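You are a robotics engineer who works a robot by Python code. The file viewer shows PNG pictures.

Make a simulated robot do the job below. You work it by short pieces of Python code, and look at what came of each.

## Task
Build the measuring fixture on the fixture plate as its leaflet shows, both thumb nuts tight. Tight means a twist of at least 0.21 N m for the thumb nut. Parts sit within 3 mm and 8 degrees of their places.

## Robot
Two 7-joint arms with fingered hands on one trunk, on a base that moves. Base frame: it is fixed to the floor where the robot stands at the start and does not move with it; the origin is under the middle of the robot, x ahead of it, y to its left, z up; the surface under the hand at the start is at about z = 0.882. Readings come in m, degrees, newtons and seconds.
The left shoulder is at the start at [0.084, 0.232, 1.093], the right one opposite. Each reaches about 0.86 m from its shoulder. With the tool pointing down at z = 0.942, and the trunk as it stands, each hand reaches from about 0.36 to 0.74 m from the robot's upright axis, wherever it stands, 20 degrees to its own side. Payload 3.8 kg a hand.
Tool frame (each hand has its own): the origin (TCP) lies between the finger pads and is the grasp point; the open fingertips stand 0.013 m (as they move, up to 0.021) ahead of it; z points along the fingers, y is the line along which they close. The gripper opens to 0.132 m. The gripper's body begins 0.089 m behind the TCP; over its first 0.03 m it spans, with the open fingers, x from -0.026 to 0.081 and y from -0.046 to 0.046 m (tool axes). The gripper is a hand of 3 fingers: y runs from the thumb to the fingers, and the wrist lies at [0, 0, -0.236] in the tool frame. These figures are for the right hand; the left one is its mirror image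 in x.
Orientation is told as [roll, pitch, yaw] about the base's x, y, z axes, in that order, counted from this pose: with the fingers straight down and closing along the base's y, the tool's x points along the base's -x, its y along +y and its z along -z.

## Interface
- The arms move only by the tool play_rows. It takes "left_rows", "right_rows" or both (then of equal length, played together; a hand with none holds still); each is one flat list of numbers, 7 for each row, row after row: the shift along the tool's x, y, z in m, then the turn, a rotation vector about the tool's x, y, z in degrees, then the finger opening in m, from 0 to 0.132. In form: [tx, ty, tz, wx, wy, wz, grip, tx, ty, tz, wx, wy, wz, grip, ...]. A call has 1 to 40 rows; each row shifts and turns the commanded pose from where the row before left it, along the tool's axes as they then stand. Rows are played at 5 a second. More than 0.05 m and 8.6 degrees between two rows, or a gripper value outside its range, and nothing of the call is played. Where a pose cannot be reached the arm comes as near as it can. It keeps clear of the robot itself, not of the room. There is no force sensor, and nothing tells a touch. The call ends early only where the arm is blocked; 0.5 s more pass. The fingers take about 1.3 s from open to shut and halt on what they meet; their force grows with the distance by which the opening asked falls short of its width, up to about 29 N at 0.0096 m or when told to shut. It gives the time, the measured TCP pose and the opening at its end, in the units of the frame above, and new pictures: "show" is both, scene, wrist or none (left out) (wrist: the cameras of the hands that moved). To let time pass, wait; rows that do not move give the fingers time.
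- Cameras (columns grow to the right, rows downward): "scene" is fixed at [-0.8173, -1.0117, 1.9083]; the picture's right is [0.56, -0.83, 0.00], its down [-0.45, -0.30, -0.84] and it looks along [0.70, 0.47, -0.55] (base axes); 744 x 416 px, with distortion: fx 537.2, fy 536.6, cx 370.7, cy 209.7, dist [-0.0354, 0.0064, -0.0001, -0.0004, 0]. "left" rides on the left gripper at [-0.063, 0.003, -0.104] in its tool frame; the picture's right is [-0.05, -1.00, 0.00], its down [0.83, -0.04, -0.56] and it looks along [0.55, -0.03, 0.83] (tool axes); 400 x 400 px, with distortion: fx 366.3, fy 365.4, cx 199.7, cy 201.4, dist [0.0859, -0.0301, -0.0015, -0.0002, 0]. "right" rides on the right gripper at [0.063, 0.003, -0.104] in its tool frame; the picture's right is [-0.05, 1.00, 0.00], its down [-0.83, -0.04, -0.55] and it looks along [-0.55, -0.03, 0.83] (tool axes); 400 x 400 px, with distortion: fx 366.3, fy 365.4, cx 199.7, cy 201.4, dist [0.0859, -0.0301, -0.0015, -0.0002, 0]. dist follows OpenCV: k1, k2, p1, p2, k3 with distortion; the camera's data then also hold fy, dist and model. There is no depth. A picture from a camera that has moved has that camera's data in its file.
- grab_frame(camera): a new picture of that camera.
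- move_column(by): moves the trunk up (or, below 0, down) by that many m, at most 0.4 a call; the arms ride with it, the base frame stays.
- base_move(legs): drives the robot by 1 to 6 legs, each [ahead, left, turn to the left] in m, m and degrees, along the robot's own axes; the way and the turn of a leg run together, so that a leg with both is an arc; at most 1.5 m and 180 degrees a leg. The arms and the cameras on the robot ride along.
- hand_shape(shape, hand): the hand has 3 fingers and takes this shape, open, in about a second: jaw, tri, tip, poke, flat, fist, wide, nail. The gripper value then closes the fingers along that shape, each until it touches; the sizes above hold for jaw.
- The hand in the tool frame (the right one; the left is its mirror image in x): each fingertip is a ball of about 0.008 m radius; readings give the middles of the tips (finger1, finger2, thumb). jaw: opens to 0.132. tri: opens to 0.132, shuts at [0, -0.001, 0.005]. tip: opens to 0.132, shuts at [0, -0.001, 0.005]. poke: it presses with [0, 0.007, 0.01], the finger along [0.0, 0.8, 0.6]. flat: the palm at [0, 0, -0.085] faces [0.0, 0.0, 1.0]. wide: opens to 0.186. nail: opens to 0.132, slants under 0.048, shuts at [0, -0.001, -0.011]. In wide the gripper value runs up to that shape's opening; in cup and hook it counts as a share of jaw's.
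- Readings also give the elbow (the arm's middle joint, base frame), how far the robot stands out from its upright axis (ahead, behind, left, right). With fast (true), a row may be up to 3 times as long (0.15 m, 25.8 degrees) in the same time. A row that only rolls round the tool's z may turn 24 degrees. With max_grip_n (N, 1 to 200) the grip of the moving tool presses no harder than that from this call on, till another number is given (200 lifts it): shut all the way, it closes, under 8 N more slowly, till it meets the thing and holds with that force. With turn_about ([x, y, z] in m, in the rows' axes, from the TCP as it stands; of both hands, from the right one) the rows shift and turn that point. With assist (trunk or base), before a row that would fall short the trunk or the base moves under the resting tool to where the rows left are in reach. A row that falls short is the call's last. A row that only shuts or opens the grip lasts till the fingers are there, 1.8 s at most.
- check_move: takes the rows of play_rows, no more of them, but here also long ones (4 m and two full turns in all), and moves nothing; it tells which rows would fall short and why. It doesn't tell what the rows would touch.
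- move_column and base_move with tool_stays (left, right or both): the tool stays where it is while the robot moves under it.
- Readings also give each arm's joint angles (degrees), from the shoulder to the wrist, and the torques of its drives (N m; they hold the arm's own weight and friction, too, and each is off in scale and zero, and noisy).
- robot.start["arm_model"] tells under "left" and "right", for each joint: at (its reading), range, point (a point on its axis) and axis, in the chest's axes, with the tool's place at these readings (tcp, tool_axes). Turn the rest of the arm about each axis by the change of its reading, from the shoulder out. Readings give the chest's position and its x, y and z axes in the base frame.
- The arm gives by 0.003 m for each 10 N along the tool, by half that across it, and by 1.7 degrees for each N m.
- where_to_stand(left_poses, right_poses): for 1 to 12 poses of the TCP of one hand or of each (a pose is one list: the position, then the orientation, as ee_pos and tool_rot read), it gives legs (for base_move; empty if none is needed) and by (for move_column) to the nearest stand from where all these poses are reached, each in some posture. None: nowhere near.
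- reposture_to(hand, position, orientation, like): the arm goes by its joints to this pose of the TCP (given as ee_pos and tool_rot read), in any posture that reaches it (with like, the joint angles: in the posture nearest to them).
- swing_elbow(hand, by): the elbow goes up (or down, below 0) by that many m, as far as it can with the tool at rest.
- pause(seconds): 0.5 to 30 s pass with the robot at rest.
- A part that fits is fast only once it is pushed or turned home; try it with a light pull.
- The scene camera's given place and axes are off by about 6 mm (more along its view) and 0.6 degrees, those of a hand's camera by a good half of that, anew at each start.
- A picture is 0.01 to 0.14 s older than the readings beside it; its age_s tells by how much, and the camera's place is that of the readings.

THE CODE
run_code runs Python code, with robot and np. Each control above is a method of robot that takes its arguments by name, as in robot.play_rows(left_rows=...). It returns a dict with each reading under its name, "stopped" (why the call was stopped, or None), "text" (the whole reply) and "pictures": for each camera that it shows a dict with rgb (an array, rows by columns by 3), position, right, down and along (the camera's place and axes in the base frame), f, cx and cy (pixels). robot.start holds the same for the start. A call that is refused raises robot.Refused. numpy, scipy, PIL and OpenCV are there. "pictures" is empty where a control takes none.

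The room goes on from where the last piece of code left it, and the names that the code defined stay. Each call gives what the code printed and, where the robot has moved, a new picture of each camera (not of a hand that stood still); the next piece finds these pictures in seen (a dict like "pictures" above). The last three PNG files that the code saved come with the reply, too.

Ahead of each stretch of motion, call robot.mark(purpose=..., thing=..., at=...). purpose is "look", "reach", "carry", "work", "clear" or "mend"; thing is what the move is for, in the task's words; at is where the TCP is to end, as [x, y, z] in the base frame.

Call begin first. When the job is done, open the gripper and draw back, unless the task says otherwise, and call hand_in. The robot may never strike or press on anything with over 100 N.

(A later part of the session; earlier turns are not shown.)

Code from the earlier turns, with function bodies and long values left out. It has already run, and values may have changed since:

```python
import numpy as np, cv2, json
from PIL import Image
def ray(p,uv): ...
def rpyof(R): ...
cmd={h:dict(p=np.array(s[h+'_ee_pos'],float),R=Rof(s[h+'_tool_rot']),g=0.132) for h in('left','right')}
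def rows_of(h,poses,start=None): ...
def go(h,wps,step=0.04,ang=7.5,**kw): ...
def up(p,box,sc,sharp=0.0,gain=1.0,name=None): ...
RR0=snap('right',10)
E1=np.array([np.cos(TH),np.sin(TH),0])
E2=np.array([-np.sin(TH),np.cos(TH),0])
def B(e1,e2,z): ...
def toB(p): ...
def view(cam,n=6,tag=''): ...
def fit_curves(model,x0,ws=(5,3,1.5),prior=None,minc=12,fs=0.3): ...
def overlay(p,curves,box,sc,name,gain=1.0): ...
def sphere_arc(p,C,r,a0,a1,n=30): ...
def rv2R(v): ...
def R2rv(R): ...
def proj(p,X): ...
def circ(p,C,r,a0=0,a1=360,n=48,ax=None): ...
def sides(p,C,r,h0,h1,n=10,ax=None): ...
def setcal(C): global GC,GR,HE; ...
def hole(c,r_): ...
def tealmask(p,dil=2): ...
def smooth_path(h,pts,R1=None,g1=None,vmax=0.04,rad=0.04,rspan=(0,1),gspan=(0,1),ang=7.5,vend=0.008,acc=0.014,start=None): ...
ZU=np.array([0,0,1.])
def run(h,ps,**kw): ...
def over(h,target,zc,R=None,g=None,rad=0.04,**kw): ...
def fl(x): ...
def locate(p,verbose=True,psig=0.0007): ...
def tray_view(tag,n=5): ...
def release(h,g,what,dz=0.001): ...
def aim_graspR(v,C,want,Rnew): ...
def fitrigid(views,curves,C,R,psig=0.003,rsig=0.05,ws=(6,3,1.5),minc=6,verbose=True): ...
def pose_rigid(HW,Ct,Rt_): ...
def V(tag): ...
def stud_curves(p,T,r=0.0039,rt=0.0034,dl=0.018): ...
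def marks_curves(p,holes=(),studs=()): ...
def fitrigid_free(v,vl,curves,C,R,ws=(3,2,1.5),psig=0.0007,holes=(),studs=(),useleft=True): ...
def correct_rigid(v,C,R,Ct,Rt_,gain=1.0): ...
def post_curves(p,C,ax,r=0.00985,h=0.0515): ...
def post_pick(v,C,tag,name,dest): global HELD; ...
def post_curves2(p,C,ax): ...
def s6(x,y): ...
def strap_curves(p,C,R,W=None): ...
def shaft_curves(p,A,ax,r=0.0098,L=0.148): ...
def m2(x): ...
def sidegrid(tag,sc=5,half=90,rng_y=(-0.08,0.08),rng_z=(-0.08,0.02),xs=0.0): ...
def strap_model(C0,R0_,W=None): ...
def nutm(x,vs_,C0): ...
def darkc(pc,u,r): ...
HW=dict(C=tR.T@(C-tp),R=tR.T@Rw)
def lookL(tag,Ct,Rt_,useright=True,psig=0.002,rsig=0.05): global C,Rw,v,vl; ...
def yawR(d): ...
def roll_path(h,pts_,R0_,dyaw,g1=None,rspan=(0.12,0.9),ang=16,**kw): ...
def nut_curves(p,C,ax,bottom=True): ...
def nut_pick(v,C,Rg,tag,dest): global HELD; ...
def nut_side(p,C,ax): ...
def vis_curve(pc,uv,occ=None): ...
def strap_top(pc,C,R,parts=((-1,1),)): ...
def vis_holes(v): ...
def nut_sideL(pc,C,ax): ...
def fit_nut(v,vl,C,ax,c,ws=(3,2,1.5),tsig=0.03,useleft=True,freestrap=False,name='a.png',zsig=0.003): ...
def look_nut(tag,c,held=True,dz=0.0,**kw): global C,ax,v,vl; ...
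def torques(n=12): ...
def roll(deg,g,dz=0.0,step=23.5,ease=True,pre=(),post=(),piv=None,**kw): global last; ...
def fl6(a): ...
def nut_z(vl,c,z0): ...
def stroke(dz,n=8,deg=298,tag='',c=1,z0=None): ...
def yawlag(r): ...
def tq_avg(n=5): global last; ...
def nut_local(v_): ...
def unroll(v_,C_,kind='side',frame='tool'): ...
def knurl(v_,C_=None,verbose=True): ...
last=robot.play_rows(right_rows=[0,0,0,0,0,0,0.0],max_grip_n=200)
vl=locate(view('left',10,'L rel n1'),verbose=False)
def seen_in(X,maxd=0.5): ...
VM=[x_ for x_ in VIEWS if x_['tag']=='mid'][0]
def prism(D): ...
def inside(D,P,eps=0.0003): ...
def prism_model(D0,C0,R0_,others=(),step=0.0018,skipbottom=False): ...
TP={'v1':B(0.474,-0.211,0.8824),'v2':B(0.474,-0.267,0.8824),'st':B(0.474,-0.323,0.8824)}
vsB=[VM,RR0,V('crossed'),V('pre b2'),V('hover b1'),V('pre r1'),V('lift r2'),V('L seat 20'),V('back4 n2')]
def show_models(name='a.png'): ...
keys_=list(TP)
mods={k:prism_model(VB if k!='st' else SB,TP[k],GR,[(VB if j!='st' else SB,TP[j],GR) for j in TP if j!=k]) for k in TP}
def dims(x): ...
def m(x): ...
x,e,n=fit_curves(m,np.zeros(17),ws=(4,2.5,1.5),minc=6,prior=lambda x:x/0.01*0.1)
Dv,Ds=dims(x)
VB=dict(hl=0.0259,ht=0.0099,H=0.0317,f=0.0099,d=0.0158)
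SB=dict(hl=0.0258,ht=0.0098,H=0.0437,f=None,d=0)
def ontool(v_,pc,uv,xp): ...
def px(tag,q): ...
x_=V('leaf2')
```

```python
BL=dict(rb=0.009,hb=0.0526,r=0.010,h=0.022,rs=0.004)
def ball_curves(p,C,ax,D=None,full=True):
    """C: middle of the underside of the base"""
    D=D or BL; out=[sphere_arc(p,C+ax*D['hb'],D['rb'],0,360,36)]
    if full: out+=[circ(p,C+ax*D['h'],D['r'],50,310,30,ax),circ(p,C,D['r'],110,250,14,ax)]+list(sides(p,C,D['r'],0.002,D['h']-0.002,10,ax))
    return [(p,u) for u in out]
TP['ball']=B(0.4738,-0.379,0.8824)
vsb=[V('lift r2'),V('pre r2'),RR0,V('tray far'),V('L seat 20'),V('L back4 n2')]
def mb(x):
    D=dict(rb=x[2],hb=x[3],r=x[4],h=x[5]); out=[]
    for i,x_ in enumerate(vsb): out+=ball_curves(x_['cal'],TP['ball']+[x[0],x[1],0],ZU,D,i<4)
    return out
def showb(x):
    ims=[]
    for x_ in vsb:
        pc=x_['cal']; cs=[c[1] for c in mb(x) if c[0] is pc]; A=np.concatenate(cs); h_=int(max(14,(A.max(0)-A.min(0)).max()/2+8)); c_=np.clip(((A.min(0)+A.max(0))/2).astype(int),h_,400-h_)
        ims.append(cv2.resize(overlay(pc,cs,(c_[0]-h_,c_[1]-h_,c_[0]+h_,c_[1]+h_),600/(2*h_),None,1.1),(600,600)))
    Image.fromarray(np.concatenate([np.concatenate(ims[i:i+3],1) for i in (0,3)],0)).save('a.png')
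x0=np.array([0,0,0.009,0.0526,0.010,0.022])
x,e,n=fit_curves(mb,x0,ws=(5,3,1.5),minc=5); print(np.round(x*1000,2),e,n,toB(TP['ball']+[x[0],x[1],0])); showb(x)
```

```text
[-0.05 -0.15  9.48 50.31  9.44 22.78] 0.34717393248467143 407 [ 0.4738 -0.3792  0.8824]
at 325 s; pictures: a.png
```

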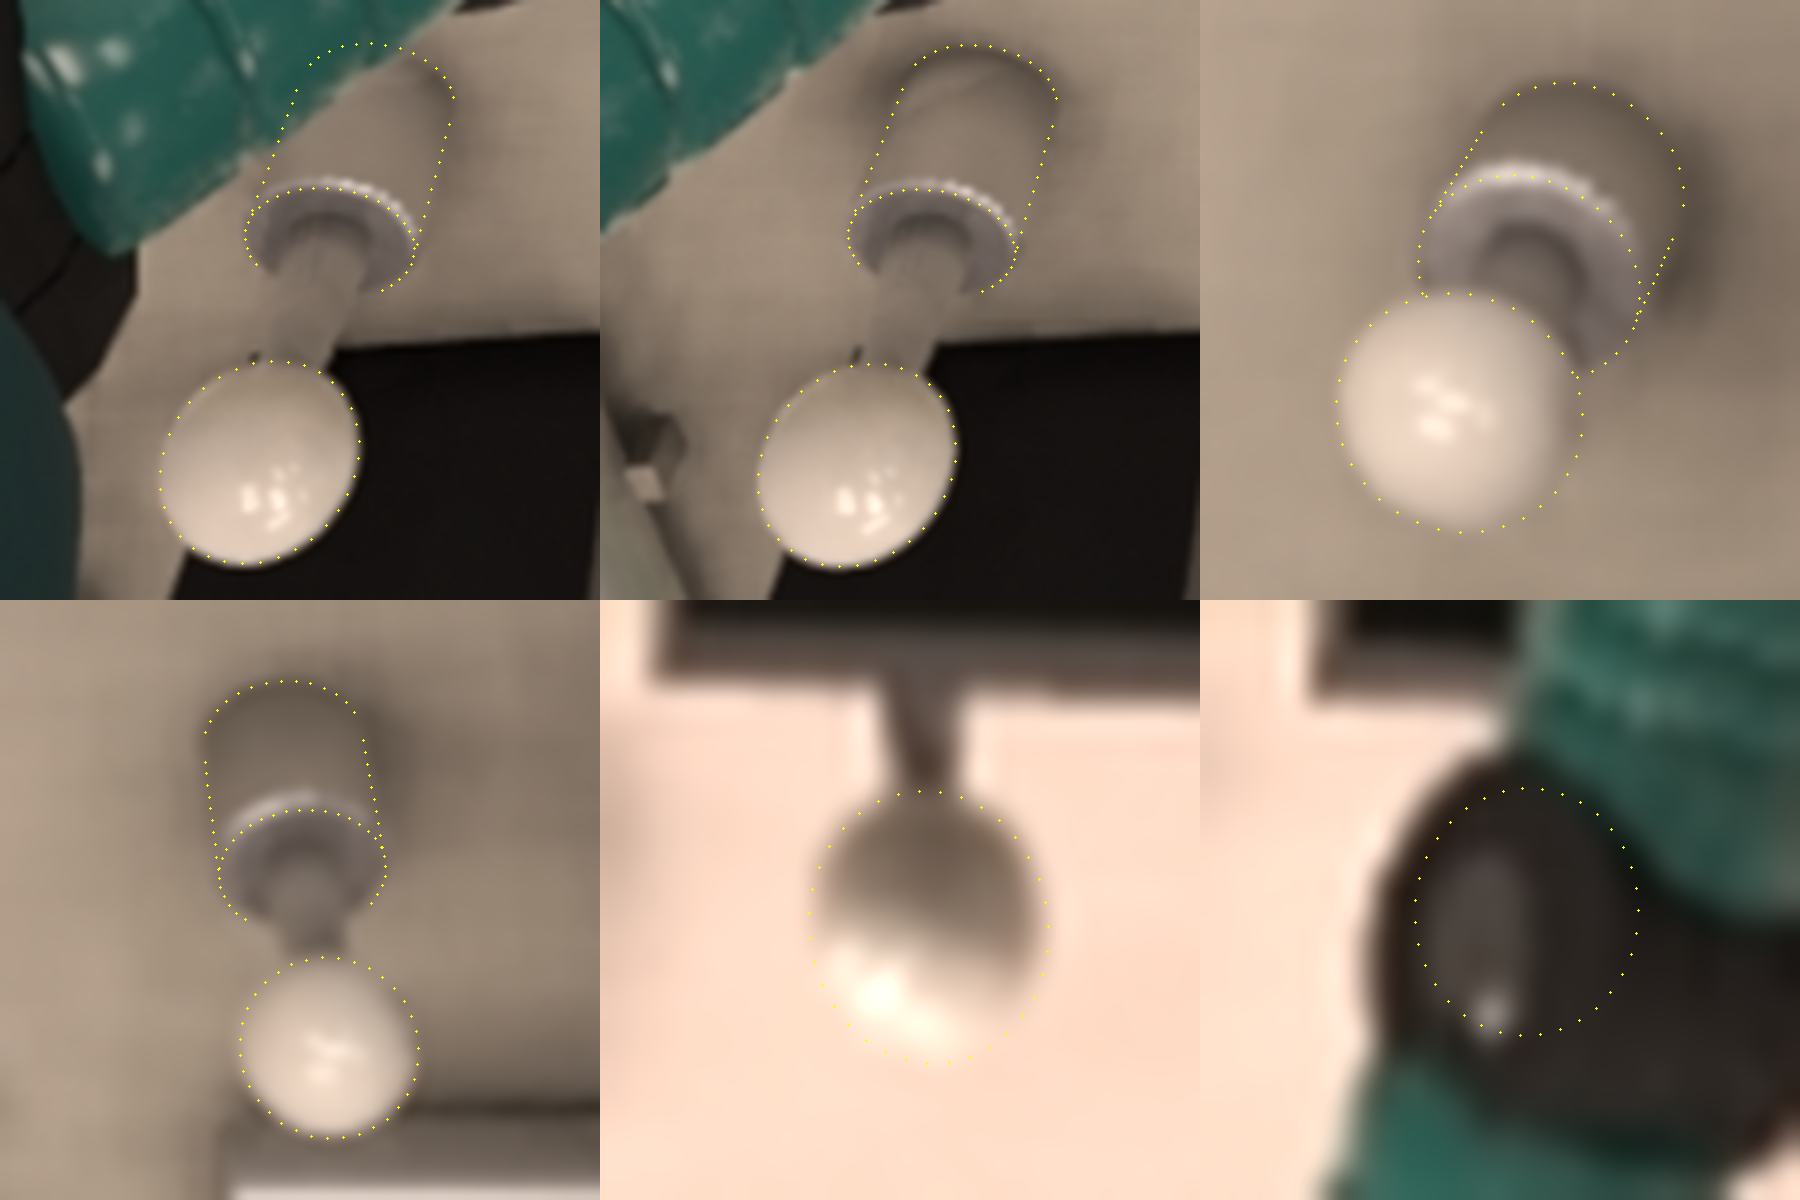

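```python
BL=dict(rb=0.0095,hb=0.0503,r=0.0096,h=0.0226); TP['ball']=TP['ball']+[x[0],x[1],0]
RB=yawR(90); OB=B(-0.002,-0.0027,0)
ycur=233-325; print(np.degrees(R2rv(cmd['right']['R']@yawR(ycur).T)))
robot.mark(purpose='reach',thing='stop',at=fl(TP['st']+[0,0,0.042]))
p0=cmd['right']['p']; tg=TP['st']+[0,0,0.042+0.022]-OB+E2*0.001
ps=roll_path('right',[np.r_[p0[:2],0.998],np.r_[tg[:2],0.985],tg],yawR(ycur),90-ycur,0.029,rspan=(0.0,0.93),gspan=(0.3,0.8),rad=0.022,ang=8.4)
print(len(ps),np.abs(np.array(rows_of('right',ps)).reshape(-1,7)).max(0))
run('right',ps)
v=tray_view('pre st')
def fit_block(v,D,C0,R0_,others=(),psig=[0.003,0.003,0.0005],rsig=[0.003,0.003,0.02],ws=(5,3,1.5),vs=()):
    f=prism_model(D,C0,R0_,others); C,R,cs=fitrigid([v]+list(vs),f,C0,R0_,psig=psig,rsig=rsig,ws=ws,minc=4)
    tp,tR=v['tool']; print('in tool',np.round(tR.T@(C-tp)*1000,1)); return C,R,cs
C,Rw,cs=fit_block(v,SB,TP['st'],GR)
overlay(v['cal'],[c[1] for c in cs],(0,0,400,400),2.5,'a.png',1.5);
```

```text
[0. 0. 0.]
25 [0.0125 0.012  0.0125 0.     0.     8.0775 0.04  ]
right t 329.9 pos [0.3715, -0.4366, 0.9476] rot [0.0, 0.0, 164.4] err mm [-0.9 -0.5  1.2] deg [0.  0.  0.1] open 0.029 
   q [129.9, 96.6, -93.6, 113.2, -72.1, 88.1, -47.6] tq [9.53, 0.45, 6.19, -1.56, 0.0, -0.01, 0.06]
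pre st marks 5 rms 0.21 tool [ 0.4751 -0.3218  0.9479] true-read [-1.  -1.3  0. ] true-cmd [-1.18 -2.44  1.49] [-0.09 -0.03  0.17] sd [0.36 0.29 0.38]
   tips [[0.0124, 0.0239, 0.0063], [-0.012, 0.0227, 0.0062], [0.0002, -0.0245, 0.0038]]
ref [ 0.4748 -0.3231  0.8828] rot about e1,e2,z [-0.02  0.3   0.07] fit 0.15 140
in tool [-0.3  1.2 65. ]
at 330 s; pictures: scene, right, a.png
```

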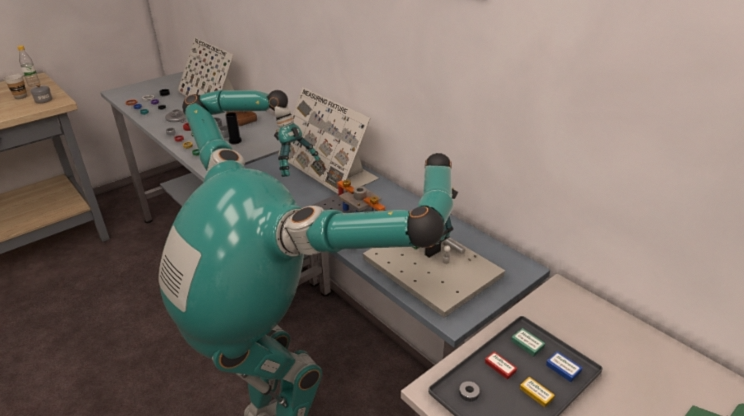

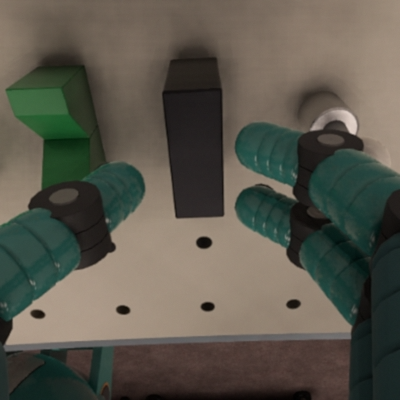

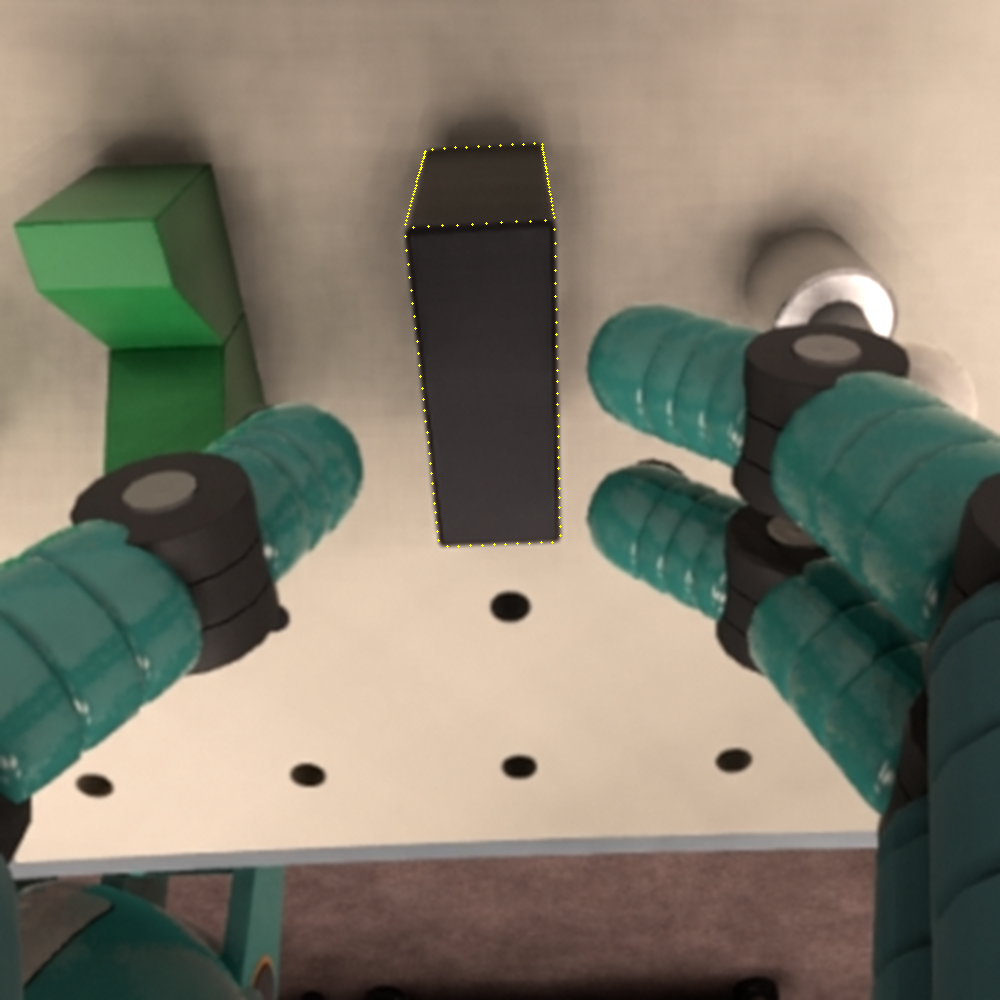

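```python
def block_pick(v,C,D,zt,tag,name,dest,wy=0.0008,g=0.0255,n=14,others=()):
    global HW
    Rg=RB@rv2R(np.radians([-0.8,0,0]))
    pg=aim_graspR(v,C+ZU*(zt-0.005),[0.0,wy,0.005],Rg)
    d=cmd['right']['p'][2]-pg[2]
    go('right',[(pg+[0,0,d*0.7],Rg,g,1),(pg+[0,0,d*0.4],Rg,g,1),(pg+[0,0,d*0.13],Rg,g,1),(pg,Rg,g,1),(None,None,0.0,1),(None,None,0.0,1)],max_grip_n=n)
    print('tips',last['right_fingertips'])
    robot.mark(purpose='carry',thing=name,at=fl(dest))
    p0=cmd['right']['p'].copy()
    go('right',[(p0+[0,0,0.006],None,None,1),(p0+[0,0,0.014],None,None,1),(p0+[0,0,0.024],None,None,1)])
    v=tray_view('lift '+tag); tp,tR=v['tool']
    C0=C+[0,0,0.024]-tR[:,1]*0.001
    C,R,cs=fit_block(v,D,C0,GR,psig=[0.003,0.003,0.002],rsig=[0.05,0.05,0.05],ws=(6,3,1.5))
    HW=dict(C=tR.T@(C-tp),R=tR.T@R)
    vl=locate(view('left',10,'L lift '+tag),verbose=False); u=np.clip(proj(vl['cal'],C).astype(int),40,360)
    a=overlay(vl['cal'],[c[1] for c in prism_model(D,C,R)(vl['cal'],C,R)],(u[0]-40,u[1]-40,u[0]+40,u[1]+40),10,None,1.0)[::-1,::-1]
    Image.fromarray(np.concatenate([a,overlay(v['cal'],[c[1] for c in cs],(0,0,400,400),2,None,1.5)],1)).save('a.png')
    return v,C,R
v,C,Rw=block_pick(v,C,SB,0.041,'st','stop',hole(0,3.5)+[0,0,0.041])
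```

```text
right t 332.1 pos [0.3706, -0.4378, 0.923] rot [1.0, -0.1, 164.4] err mm [-1.4 -1.4  0.7] deg [-0.2  0.2  0.1] open 0.0172 
   q [127.2, 96.2, -94.5, 114.7, -74.7, 85.3, -46.5] tq [9.08, 0.24, 6.46, -1.87, 0.09, -0.02, 0.0]
tips [[0.0114, 0.0158, 0.0048], [-0.0123, 0.0152, 0.0048], [-0.0003, -0.0162, 0.0032]]
right t 333.1 pos [0.3707, -0.4383, 0.9472] rot [1.0, -0.1, 164.4] err mm [-1.3 -1.9  0.9] deg [-0.2  0.2  0.1] open 0.0161 
   q [129.0, 96.3, -92.5, 113.4, -72.8, 88.9, -47.0] tq [9.88, -0.14, 6.49, -2.07, 0.02, 0.03, 0.02]
lift st marks 3 rms 0.21 tool [ 0.4746 -0.3226  0.9472] true-read [-0.5 -0.8  0.6] true-cmd [-1.46 -2.8   0.83] [-0.24  0.15  0.13] sd [0.48 0.35 0.45]
   tips [[0.0119, 0.0153, 0.0046], [-0.0123, 0.0152, 0.0048], [-0.0002, -0.016, 0.0041]]
ref [ 0.4743 -0.3221  0.9063] rot about e1,e2,z [-0.41  1.05 -0.14] fit 0.16 115
in tool [-0.1 -1.2 40.8]
at 333 s; pictures: scene, right, a.png
```

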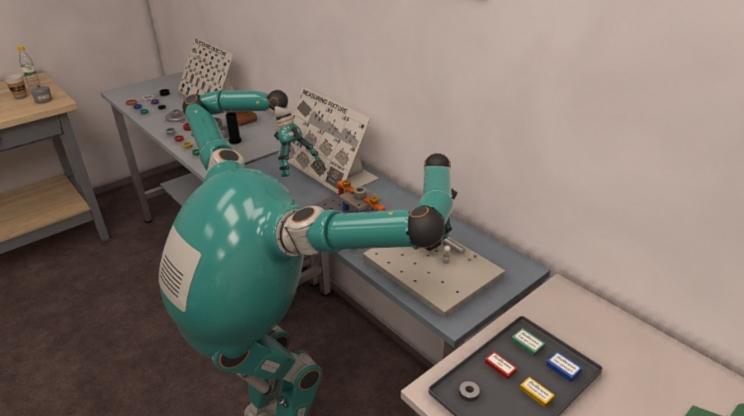

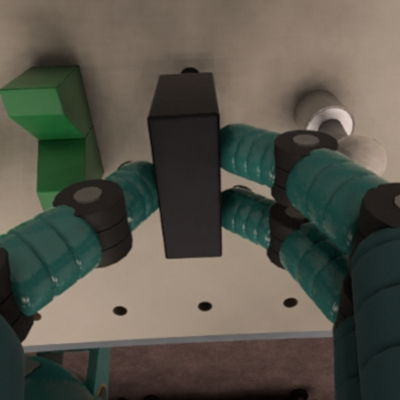

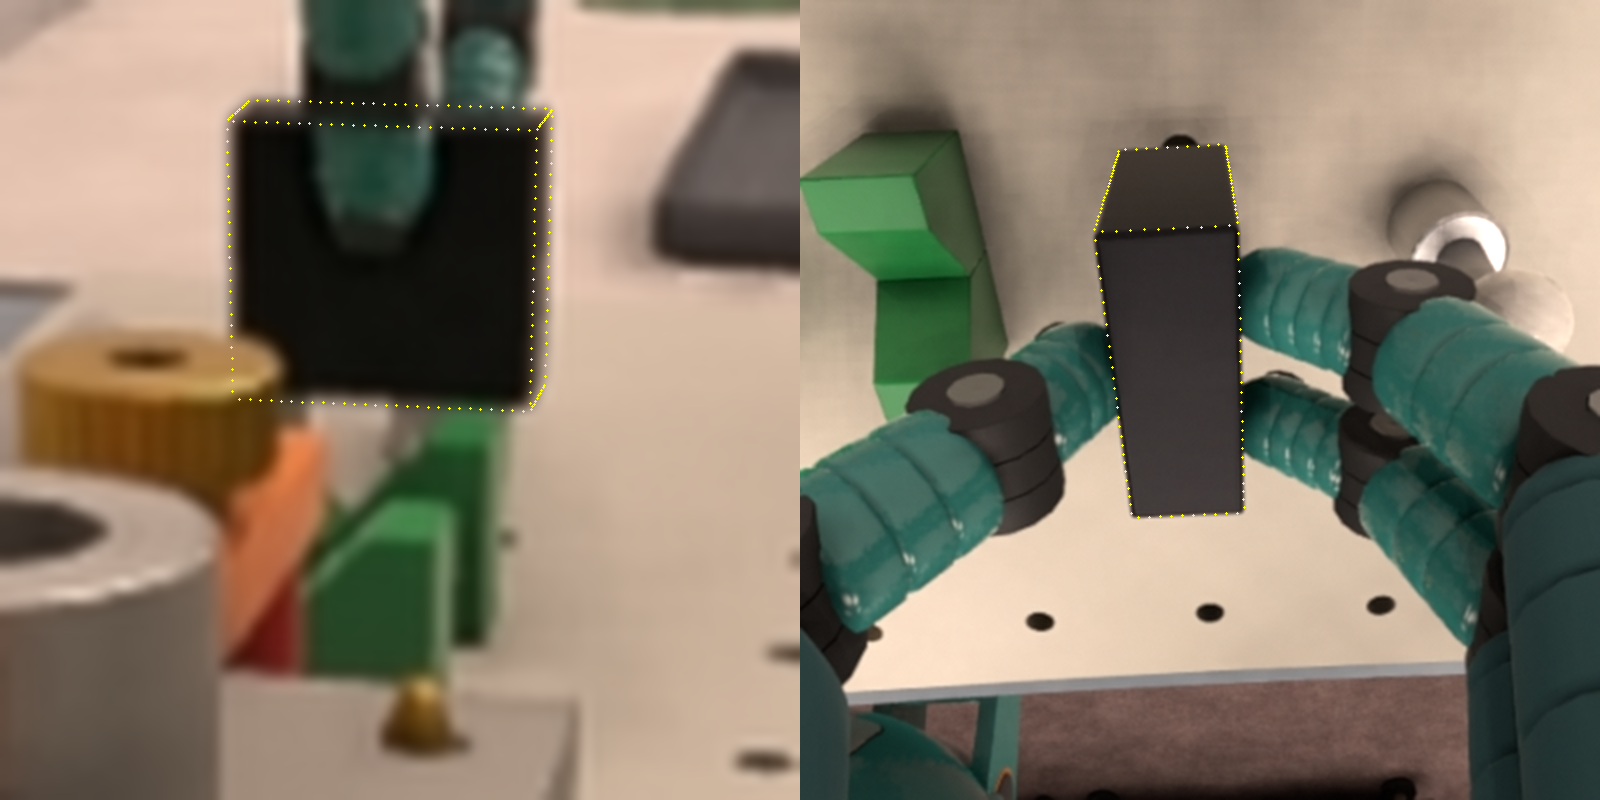

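```python
PEG=0.0135
def peg_curves(p,C,R,r=0.0038):
    out=[]
    for s in(1,-1): out+=list(sides(p,C+R@np.array([s*0.018,0,0]),r,-0.0095,-0.003,6,R[:,2]))
    return [(p,u) for u in out]
def look_block(tag,D,Ct,held=True,others=(),useleft=True,C0=None,pegs=False):
    global v,vl,C,Rw
    v=locate(view('right',6,tag)); vl=locate(view('left',8,'L '+tag),verbose=False); tp,tR=v['tool']
    C0_,R0_=(tp+tR@HW['C'],tR@HW['R']) if C0 is None else (C0,GR)
    f0=prism_model(D,C0_,R0_,others); f=(lambda p,C,R:f0(p,C,R)+(peg_curves(p,C,R) if pegs and p['cam']=='left' else []))
    C,Rw,cs=fitrigid([v]+([vl] if useleft else []),f,C0_,R0_,psig=0.002,rsig=0.04,ws=(4,2.5,1.5),minc=4)
    if held: HW['C']=tR.T@(C-tp); HW['R']=tR.T@Rw
    print('in tool',np.round(tR.T@(C-tp)*1000,1),'base err',np.round(toB(C-Ct)*1000,2),'peg tips err',[np.round(toB(C+Rw@np.array([s*0.018,0,-PEG])-Ct-E1*s*0.018)*1000,2) for s in(1,-1)])
    u=np.clip(proj(vl['cal'],C+[0,0,0.012]).astype(int),80,320); hs=[circ(vl['cal'],Ct+E1*s*0.018,0.004,0,360,16) for s in(1,-1)]
    a=overlay(vl['cal'],[c[1] for c in f0(vl['cal'],C,Rw)+peg_curves(vl['cal'],C,Rw)]+hs,(u[0]-80,u[1]-80,u[0]+80,u[1]+80),5,None,1.3)[::-1,::-1]
    Image.fromarray(np.concatenate([a,overlay(v['cal'],[c[1] for c in cs if c[0]['cam']=='right'],(0,0,400,400),2,None,1.4)],1)).save('a.png')
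Ct=hole(0,3.5)
pt,Rt=pose_rigid(HW,Ct+[0,0,PEG+0.0045],GR); pt=pt-B(-0.0018,-0.0025,0)
print(toB(pt),rpyof(Rt))
ps=smooth_path('right',[B(0.372,-0.29,0.974),np.r_[pt[:2],0.972],pt],Rt,None,rad=0.05,vmax=0.04,acc=0.012)
print(np.round([toB(p[0]) for p in ps],3))
run('right',ps)
look_block('hover st',SB,Ct,pegs=True)
```

```text
[0.371  0.1138 0.947 ] [  0.6351   0.9077 164.5942]
[[ 0.469 -0.318  0.948]
 [ 0.45  -0.312  0.953]
 [ 0.421 -0.304  0.961]
 [ 0.387 -0.285  0.97 ]
 [ 0.372 -0.249  0.974]
 [ 0.372 -0.21   0.974]
 [ 0.372 -0.17   0.973]
 [ 0.372 -0.13   0.973]
 [ 0.372 -0.09   0.973]
 [ 0.371 -0.051  0.973]
 [ 0.371 -0.011  0.973]
 [ 0.371  0.029  0.972]
 [ 0.371  0.069  0.972]
 [ 0.371  0.1    0.968]
 [ 0.371  0.114  0.955]
 [ 0.371  0.114  0.947]]
right t 336.7 pos [0.3862, 0.0095, 0.9456] rot [0.9, 0.6, 164.5] err mm [-1.8  0.1 -1.4] deg [-0.2  0.4 -0.1] open 0.0161 
   q [145.5, 28.9, -88.7, 102.9, -63.1, 76.3, 9.7] tq [13.19, 6.53, 6.0, -2.79, -0.05, -0.02, 0.06]
hover st marks 2 rms 0.31 tool [0.369  0.112  0.9462] true-read [-1.1 -1.4 -0.4] true-cmd [-2.01 -1.85 -0.8 ] [-0.28  0.29 -0.12] sd [0.17 0.12 0.3 ]
ref [0.3699 0.1126 0.906 ] rot about e1,e2,z [-0.07 -0.14 -0.08] fit 0.24 228
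in tool [ 0.4 -1.3 40.2] base err [ 0.12  0.55 17.82] peg tips err [array([0.15, 0.51, 4.37]), array([0.15, 0.56, 4.28])]
at 337 s; pictures: scene, right, a.png
```

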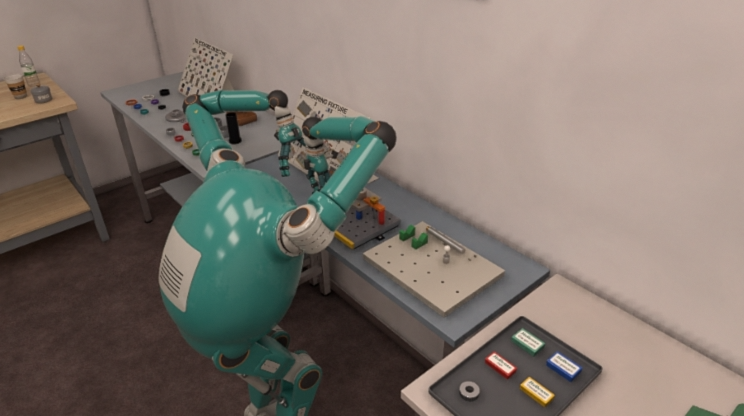

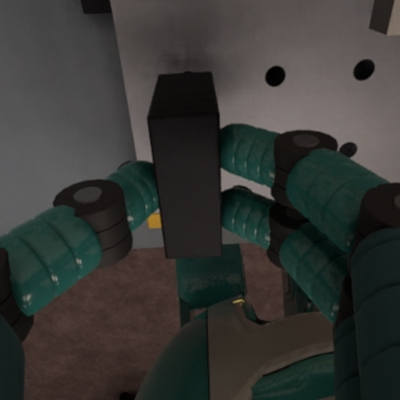

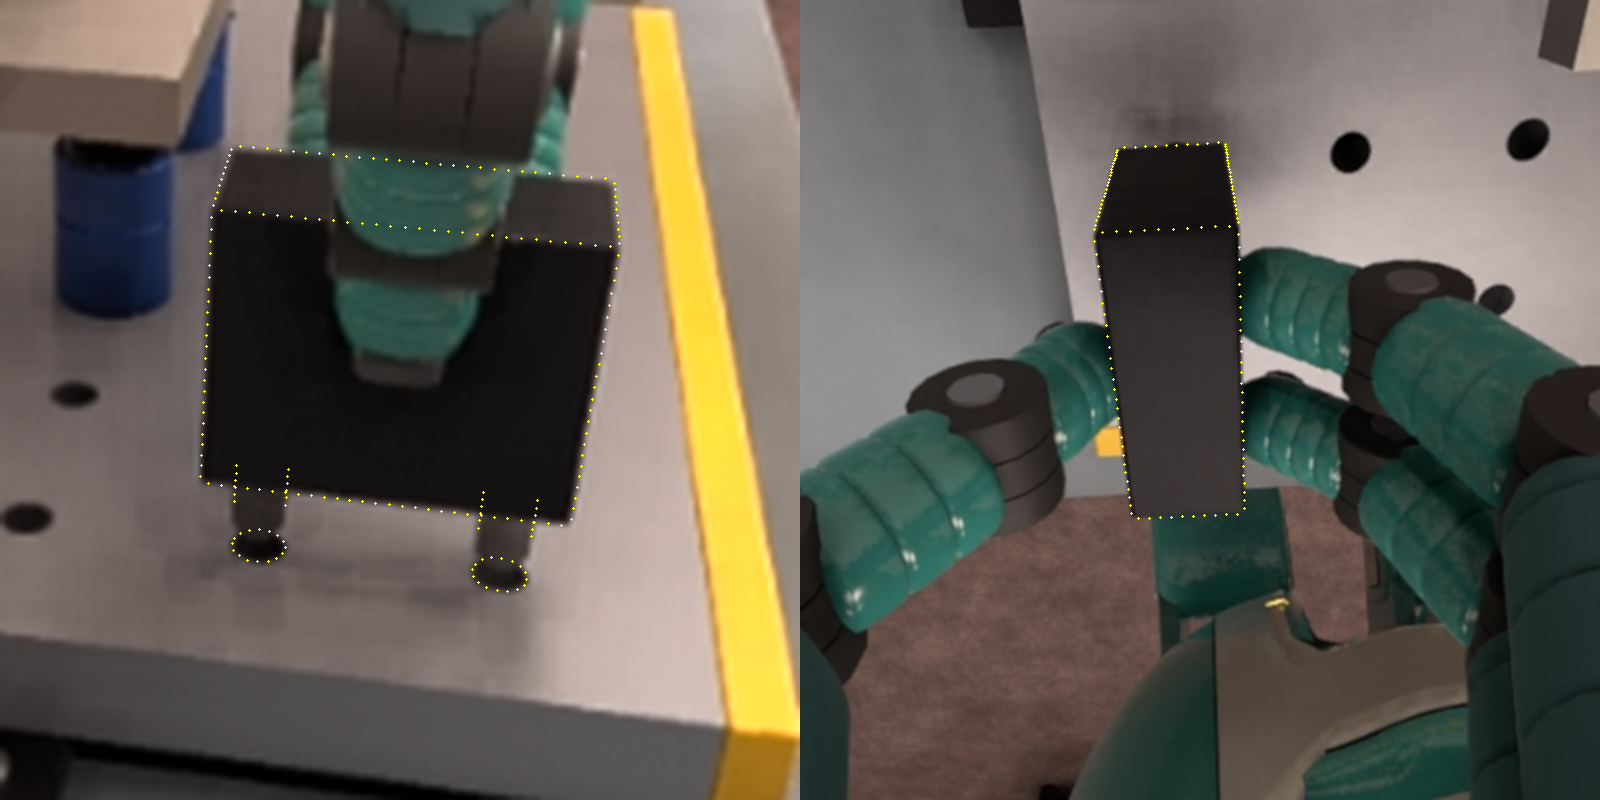

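```python
def block_insert(D,Ct,tag,name,press=0.002,**kw):
    tip=C+Rw@np.array([0,0,-PEG]); dR=rv2R(R2rv(GR@Rw.T)*0.8); tp,tR=v['tool']
    newtp=(Ct+[0,0,0.0])-dR@(tip-tp); p1=v['cmd']['p']+(newtp-tp); R1=dR@v['cmd']['R']
    go('right',[(p1+[0,0,0.002],R1,None,1),(p1-[0,0,0.001],None,None,1),(p1-[0,0,0.005],None,None,1),(p1-[0,0,PEG+press],None,None,3)])
    look_block('seat '+tag,D,Ct,**kw)
    return abs(C[2]-Ct[2])<0.0009 and np.linalg.norm((C-Ct)[:2])<0.0012
ok=block_insert(SB,Ct,'st','stop'); print(ok)
```

```text
right t 338.2 pos [0.3856, 0.008, 0.9281] rot [0.8, 0.8, 164.3] err mm [-2.2 -0.8  0.9] deg [-0.2  0.1 -0.4] open 0.0161 
   q [144.1, 28.5, -89.9, 104.0, -65.1, 74.6, 10.7] tq [12.35, 5.15, 4.99, -2.66, 0.01, 0.14, -0.02]
seat st marks 2 rms 0.33 tool [0.3691 0.1107 0.9283] true-read [-0.4 -0.4 -0.3] true-cmd [-1.84 -2.48  1.15] [-0.22  0.04 -0.2 ] sd [0.14 0.09 0.27]
ref [0.3701 0.1114 0.8882] rot about e1,e2,z [-0.15  0.05  0.01] fit 0.22 229
in tool [ 0.4 -1.2 40.1] base err [ 0.3  -0.68  0.04] peg tips err [array([  0.29,  -0.71, -13.48]), array([  0.29,  -0.72, -13.44])]
True
at 338 s; pictures: scene, right, a.png
```

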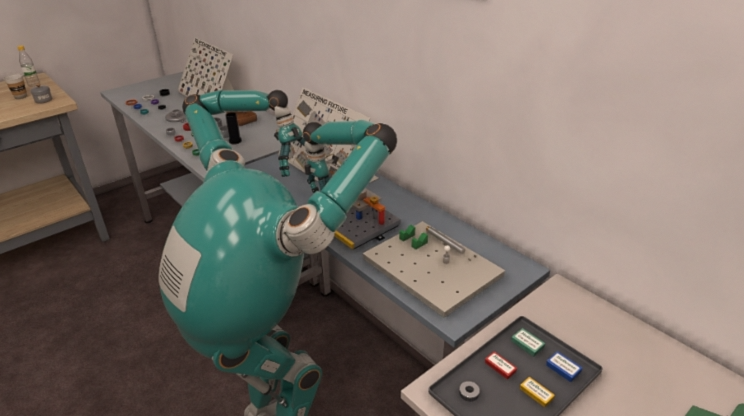

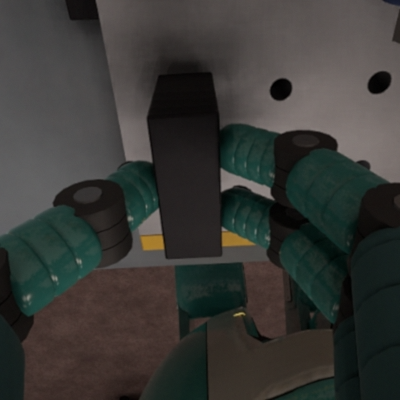

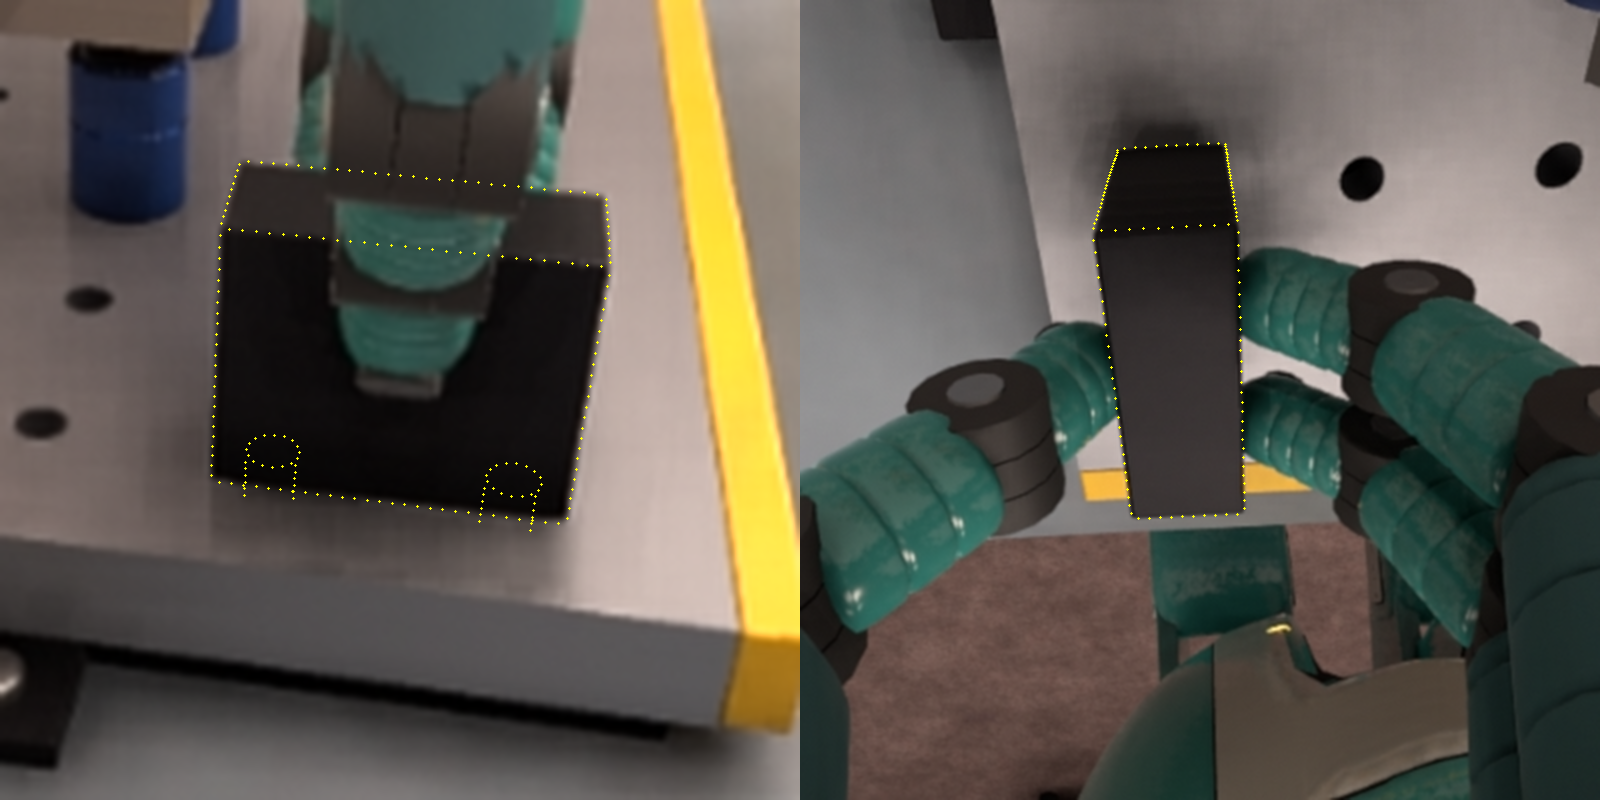

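```python
release('right',0.031,'stop',dz=0.0015)
robot.mark(purpose='reach',thing='V-block',at=fl(TP['v2']+[0,0,0.0195]))
tg=TP['v2']+[0,0,0.051]-B(-0.0014,-0.0026,0.001)+E2*0.0003
ps=over('right',tg,0.988,RB,0.028,rad=0.04)
run('right',ps)
v=tray_view('pre v2')
C,Rw,cs=fit_block(v,VB,TP['v2'],GR)
overlay(v['cal'],[c[1] for c in cs],(0,0,400,400),2.5,'a.png',1.3);
```

```text
right t 339.3 pos [0.3866, 0.0073, 0.9284] rot [0.8, 0.6, 164.4] err mm [-1.2 -1.5 -0.3] deg [-0.2  0.3 -0.3] open 0.0308 
   q [144.1, 28.5, -89.9, 104.1, -65.2, 74.6, 10.7] tq [12.98, 5.52, 5.79, -2.61, 0.04, 0.07, 0.02]
right t 342.6 pos [0.3844, -0.3841, 0.9335] rot [0.0, -0.1, 164.4] err mm [-1.8 -1.4  1.1] deg [0.  0.1 0.1] open 0.0274 
   q [128.8, 90.0, -92.4, 116.6, -72.6, 85.2, -38.0] tq [9.8, 0.54, 5.5, -2.14, -0.07, -0.06, 0.03]
pre v2 marks 4 rms 0.29 tool [ 0.4741 -0.2675  0.9341] true-read [-0.7 -1.6  0. ] true-cmd [-1.14 -3.29  1.71] [-0.09  0.09  0.1 ] sd [0.41 0.29 0.41]
   tips [[0.0121, 0.022, 0.0054], [-0.0124, 0.0222, 0.005], [0.0008, -0.0234, 0.0043]]
ref [ 0.4742 -0.2671  0.8828] rot about e1,e2,z [ 0.13 -0.56 -0.06] fit 0.28 172
in tool [ 0.2 -0.4 51.3]
at 343 s; pictures: scene, right, a.png
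```

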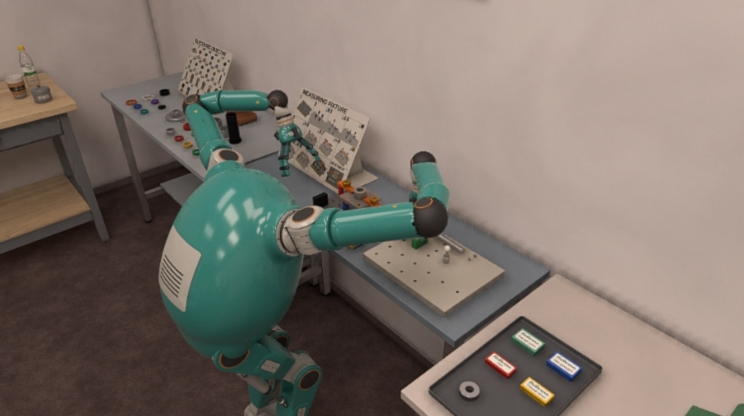

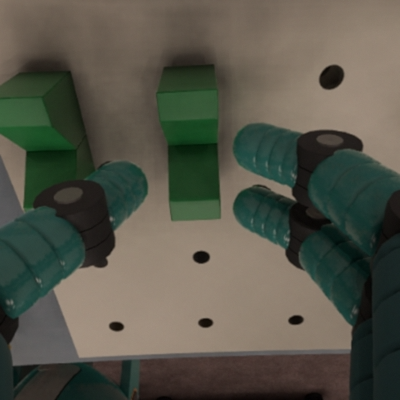

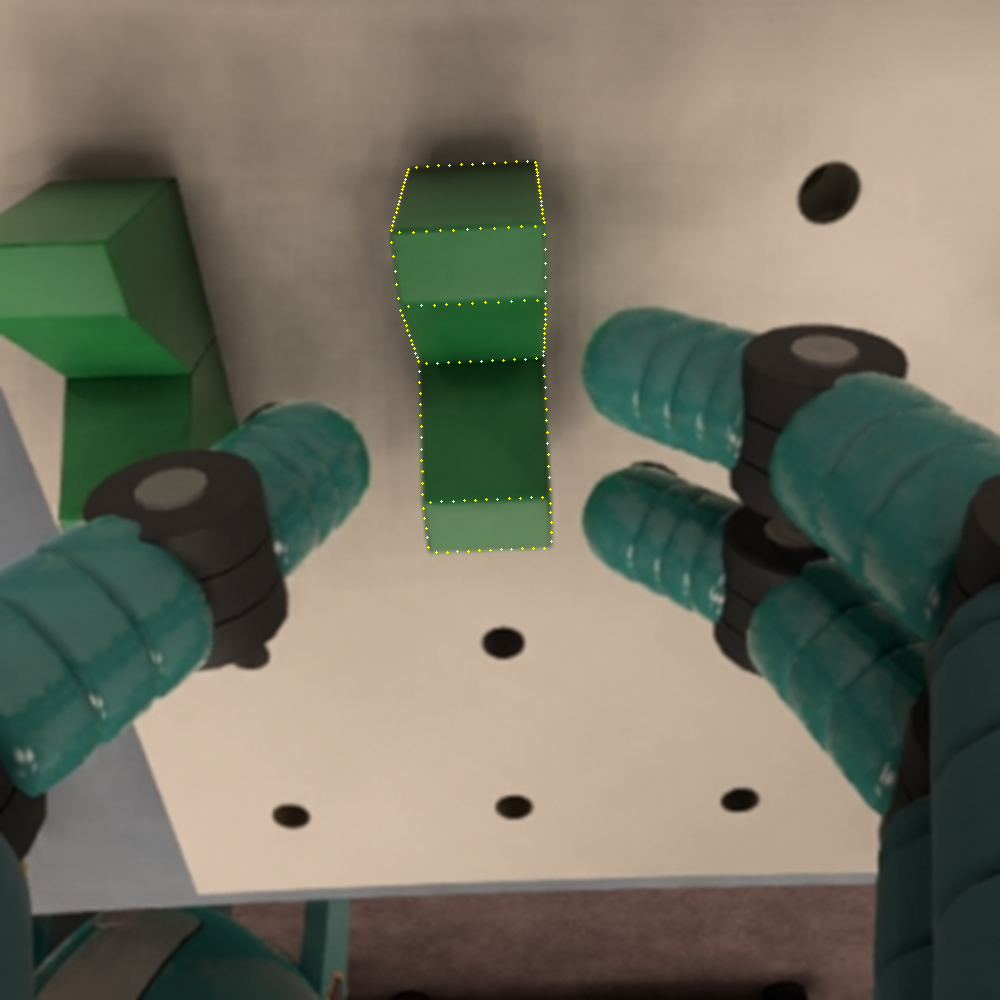

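```python
v,C,Rw=block_pick(v,np.r_[C[:2],0.8826],VB,0.0183,'v2','V-block',hole(2,3.5)+[0,0,0.018],wy=-0.0006,g=0.028,n=10)
```

```text
right t 345.0 pos [0.3854, -0.3839, 0.8995] rot [0.8, 0.0, 164.3] err mm [-0.9 -1.   0.3] deg [ 0. -0. -0.] open 0.0164 
   q [124.9, 89.1, -93.6, 118.1, -76.4, 81.4, -36.5] tq [10.27, 1.3, 5.92, -1.62, 0.0, 0.02, 0.02]
tips [[0.0123, 0.0173, 0.0052], [-0.0117, 0.016, 0.0045], [0.0003, -0.0168, 0.0039]]
right t 346.0 pos [0.3856, -0.3839, 0.9232] rot [0.8, 0.1, 164.3] err mm [-0.7 -1.   0. ] deg [-0.  -0.1 -0. ] open 0.0164 
   q [129.3, 89.5, -94.5, 117.1, -73.7, 83.9, -37.3] tq [10.53, 1.0, 6.23, -2.09, 0.08, 0.08, -0.05]
lift v2 marks 3 rms 0.17 tool [ 0.4745 -0.2674  0.9245] true-read [-0.4 -1.2  0.3] true-cmd [-0.86 -3.02  1.35] [-0.03 -0.01  0.09] sd [0.45 0.34 0.39]
   tips [[0.0123, 0.016, 0.0051], [-0.0117, 0.016, 0.0045], [0.0003, -0.0168, 0.0039]]
ref [ 0.4745 -0.2669  0.9072] rot about e1,e2,z [ 0.92 -1.2  -0.38] fit 0.22 145
in tool [-0.  -0.7 17.4]
at 346 s; pictures: scene, right, a.png
```

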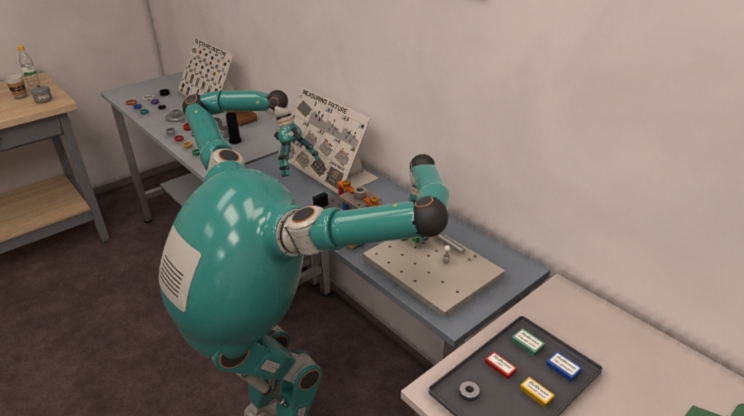

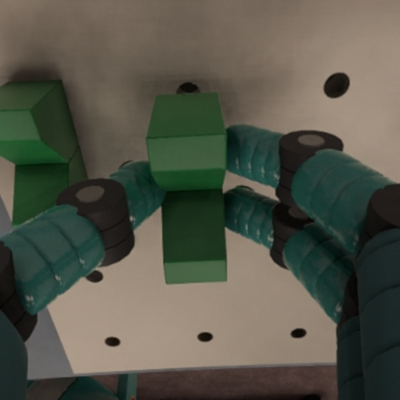

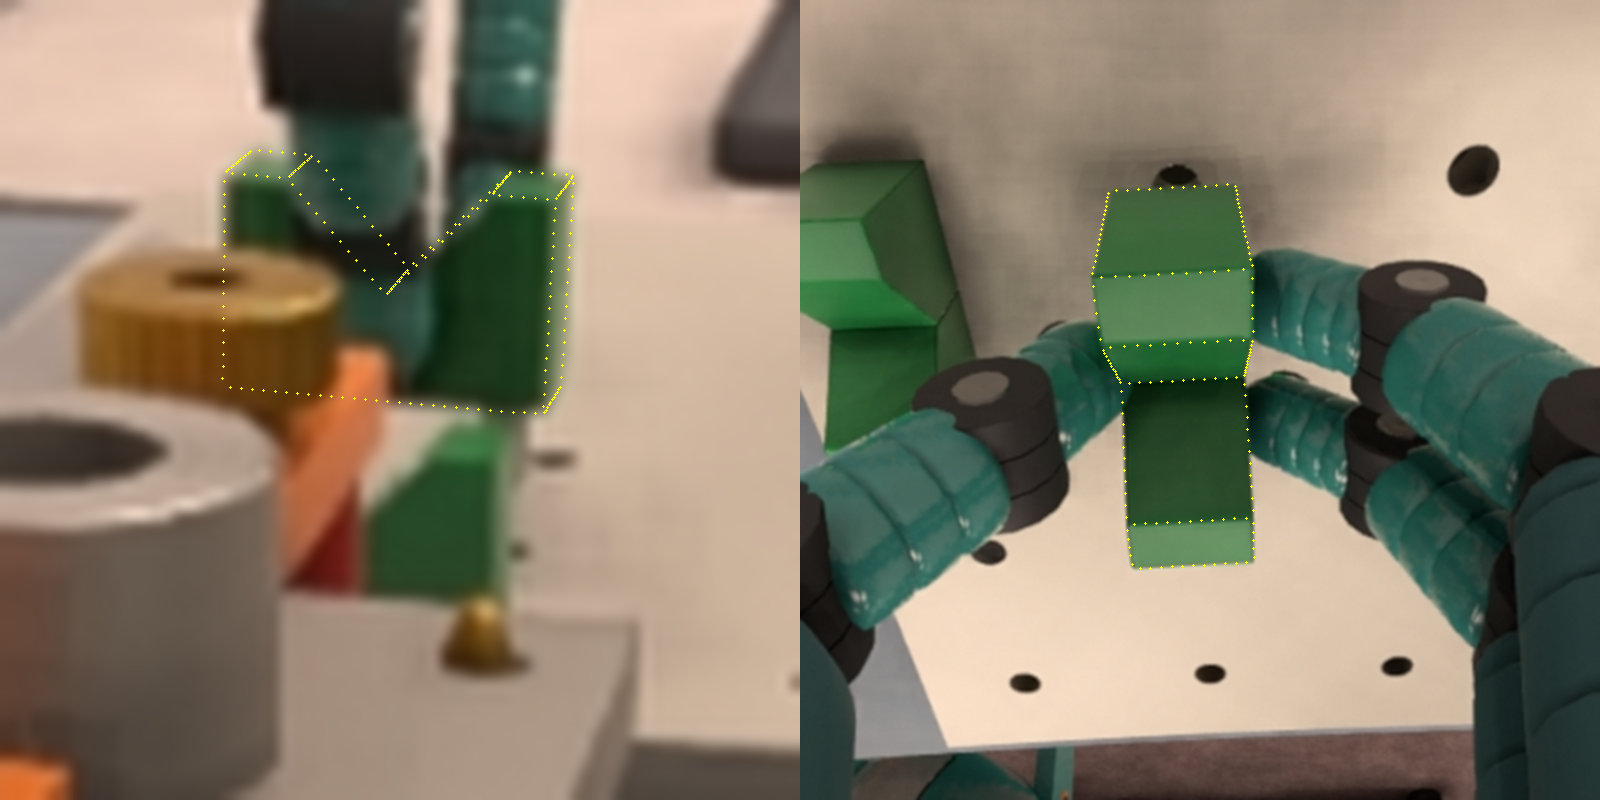

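```python
Ct=hole(2,3.5)
pt,Rt=pose_rigid(HW,Ct+[0,0,PEG+0.0048],GR); pt=pt-B(-0.0018,-0.0023,0)
Rt=rv2R(R2rv(Rt@cmd['right']['R'].T)*0.6)@cmd['right']['R']
print(toB(pt),rpyof(Rt))
ps=smooth_path('right',[B(0.368,-0.245,0.952),np.r_[pt[:2],0.948],pt],Rt,None,rad=0.05,vmax=0.04,acc=0.012)
run('right',ps)
STOP=(SB,B(0.3701,0.1116,0.8882),GR)
WPB=(dict(hl=0.050,ht=0.054,H=0.010,f=None,d=0),B(0.46,0.004,0.9302),GR)
look_block('hover v2',VB,Ct,others=[STOP,WPB])
```

```text
[0.3719 0.0423 0.9238] [  1.3688  -0.7163 164.6031]
right t 349.1 pos [0.3669, -0.0612, 0.9237] rot [1.7, -0.7, 164.8] err mm [-2.6 -1.4 -0.1] deg [-0.3  0.1  0.2] open 0.0 
   q [141.5, 40.1, -90.0, 115.4, -66.3, 75.2, 9.7] tq [12.68, 4.27, 5.61, -2.43, 0.14, 0.15, -0.03]
hover v2 marks 3 rms 0.64 tool [0.3688 0.0397 0.9233] true-read [-0.7 -0.9 -0.8] true-cmd [-3.19 -2.53 -0.54] [-0.29 -0.03  0.3 ] sd [0.08 0.07 0.1 ]
ref [0.3678 0.0409 0.9036] rot about e1,e2,z [ 0.57  0.33 -0.27] fit 0.12 65
in tool [-0.7 -1.7 19.7] base err [-1.98  0.76 15.43] peg tips err [array([-2.06,  0.81,  1.83]), array([-2.06,  0.98,  2.04])]
at 350 s; pictures: scene, right, a.png
```

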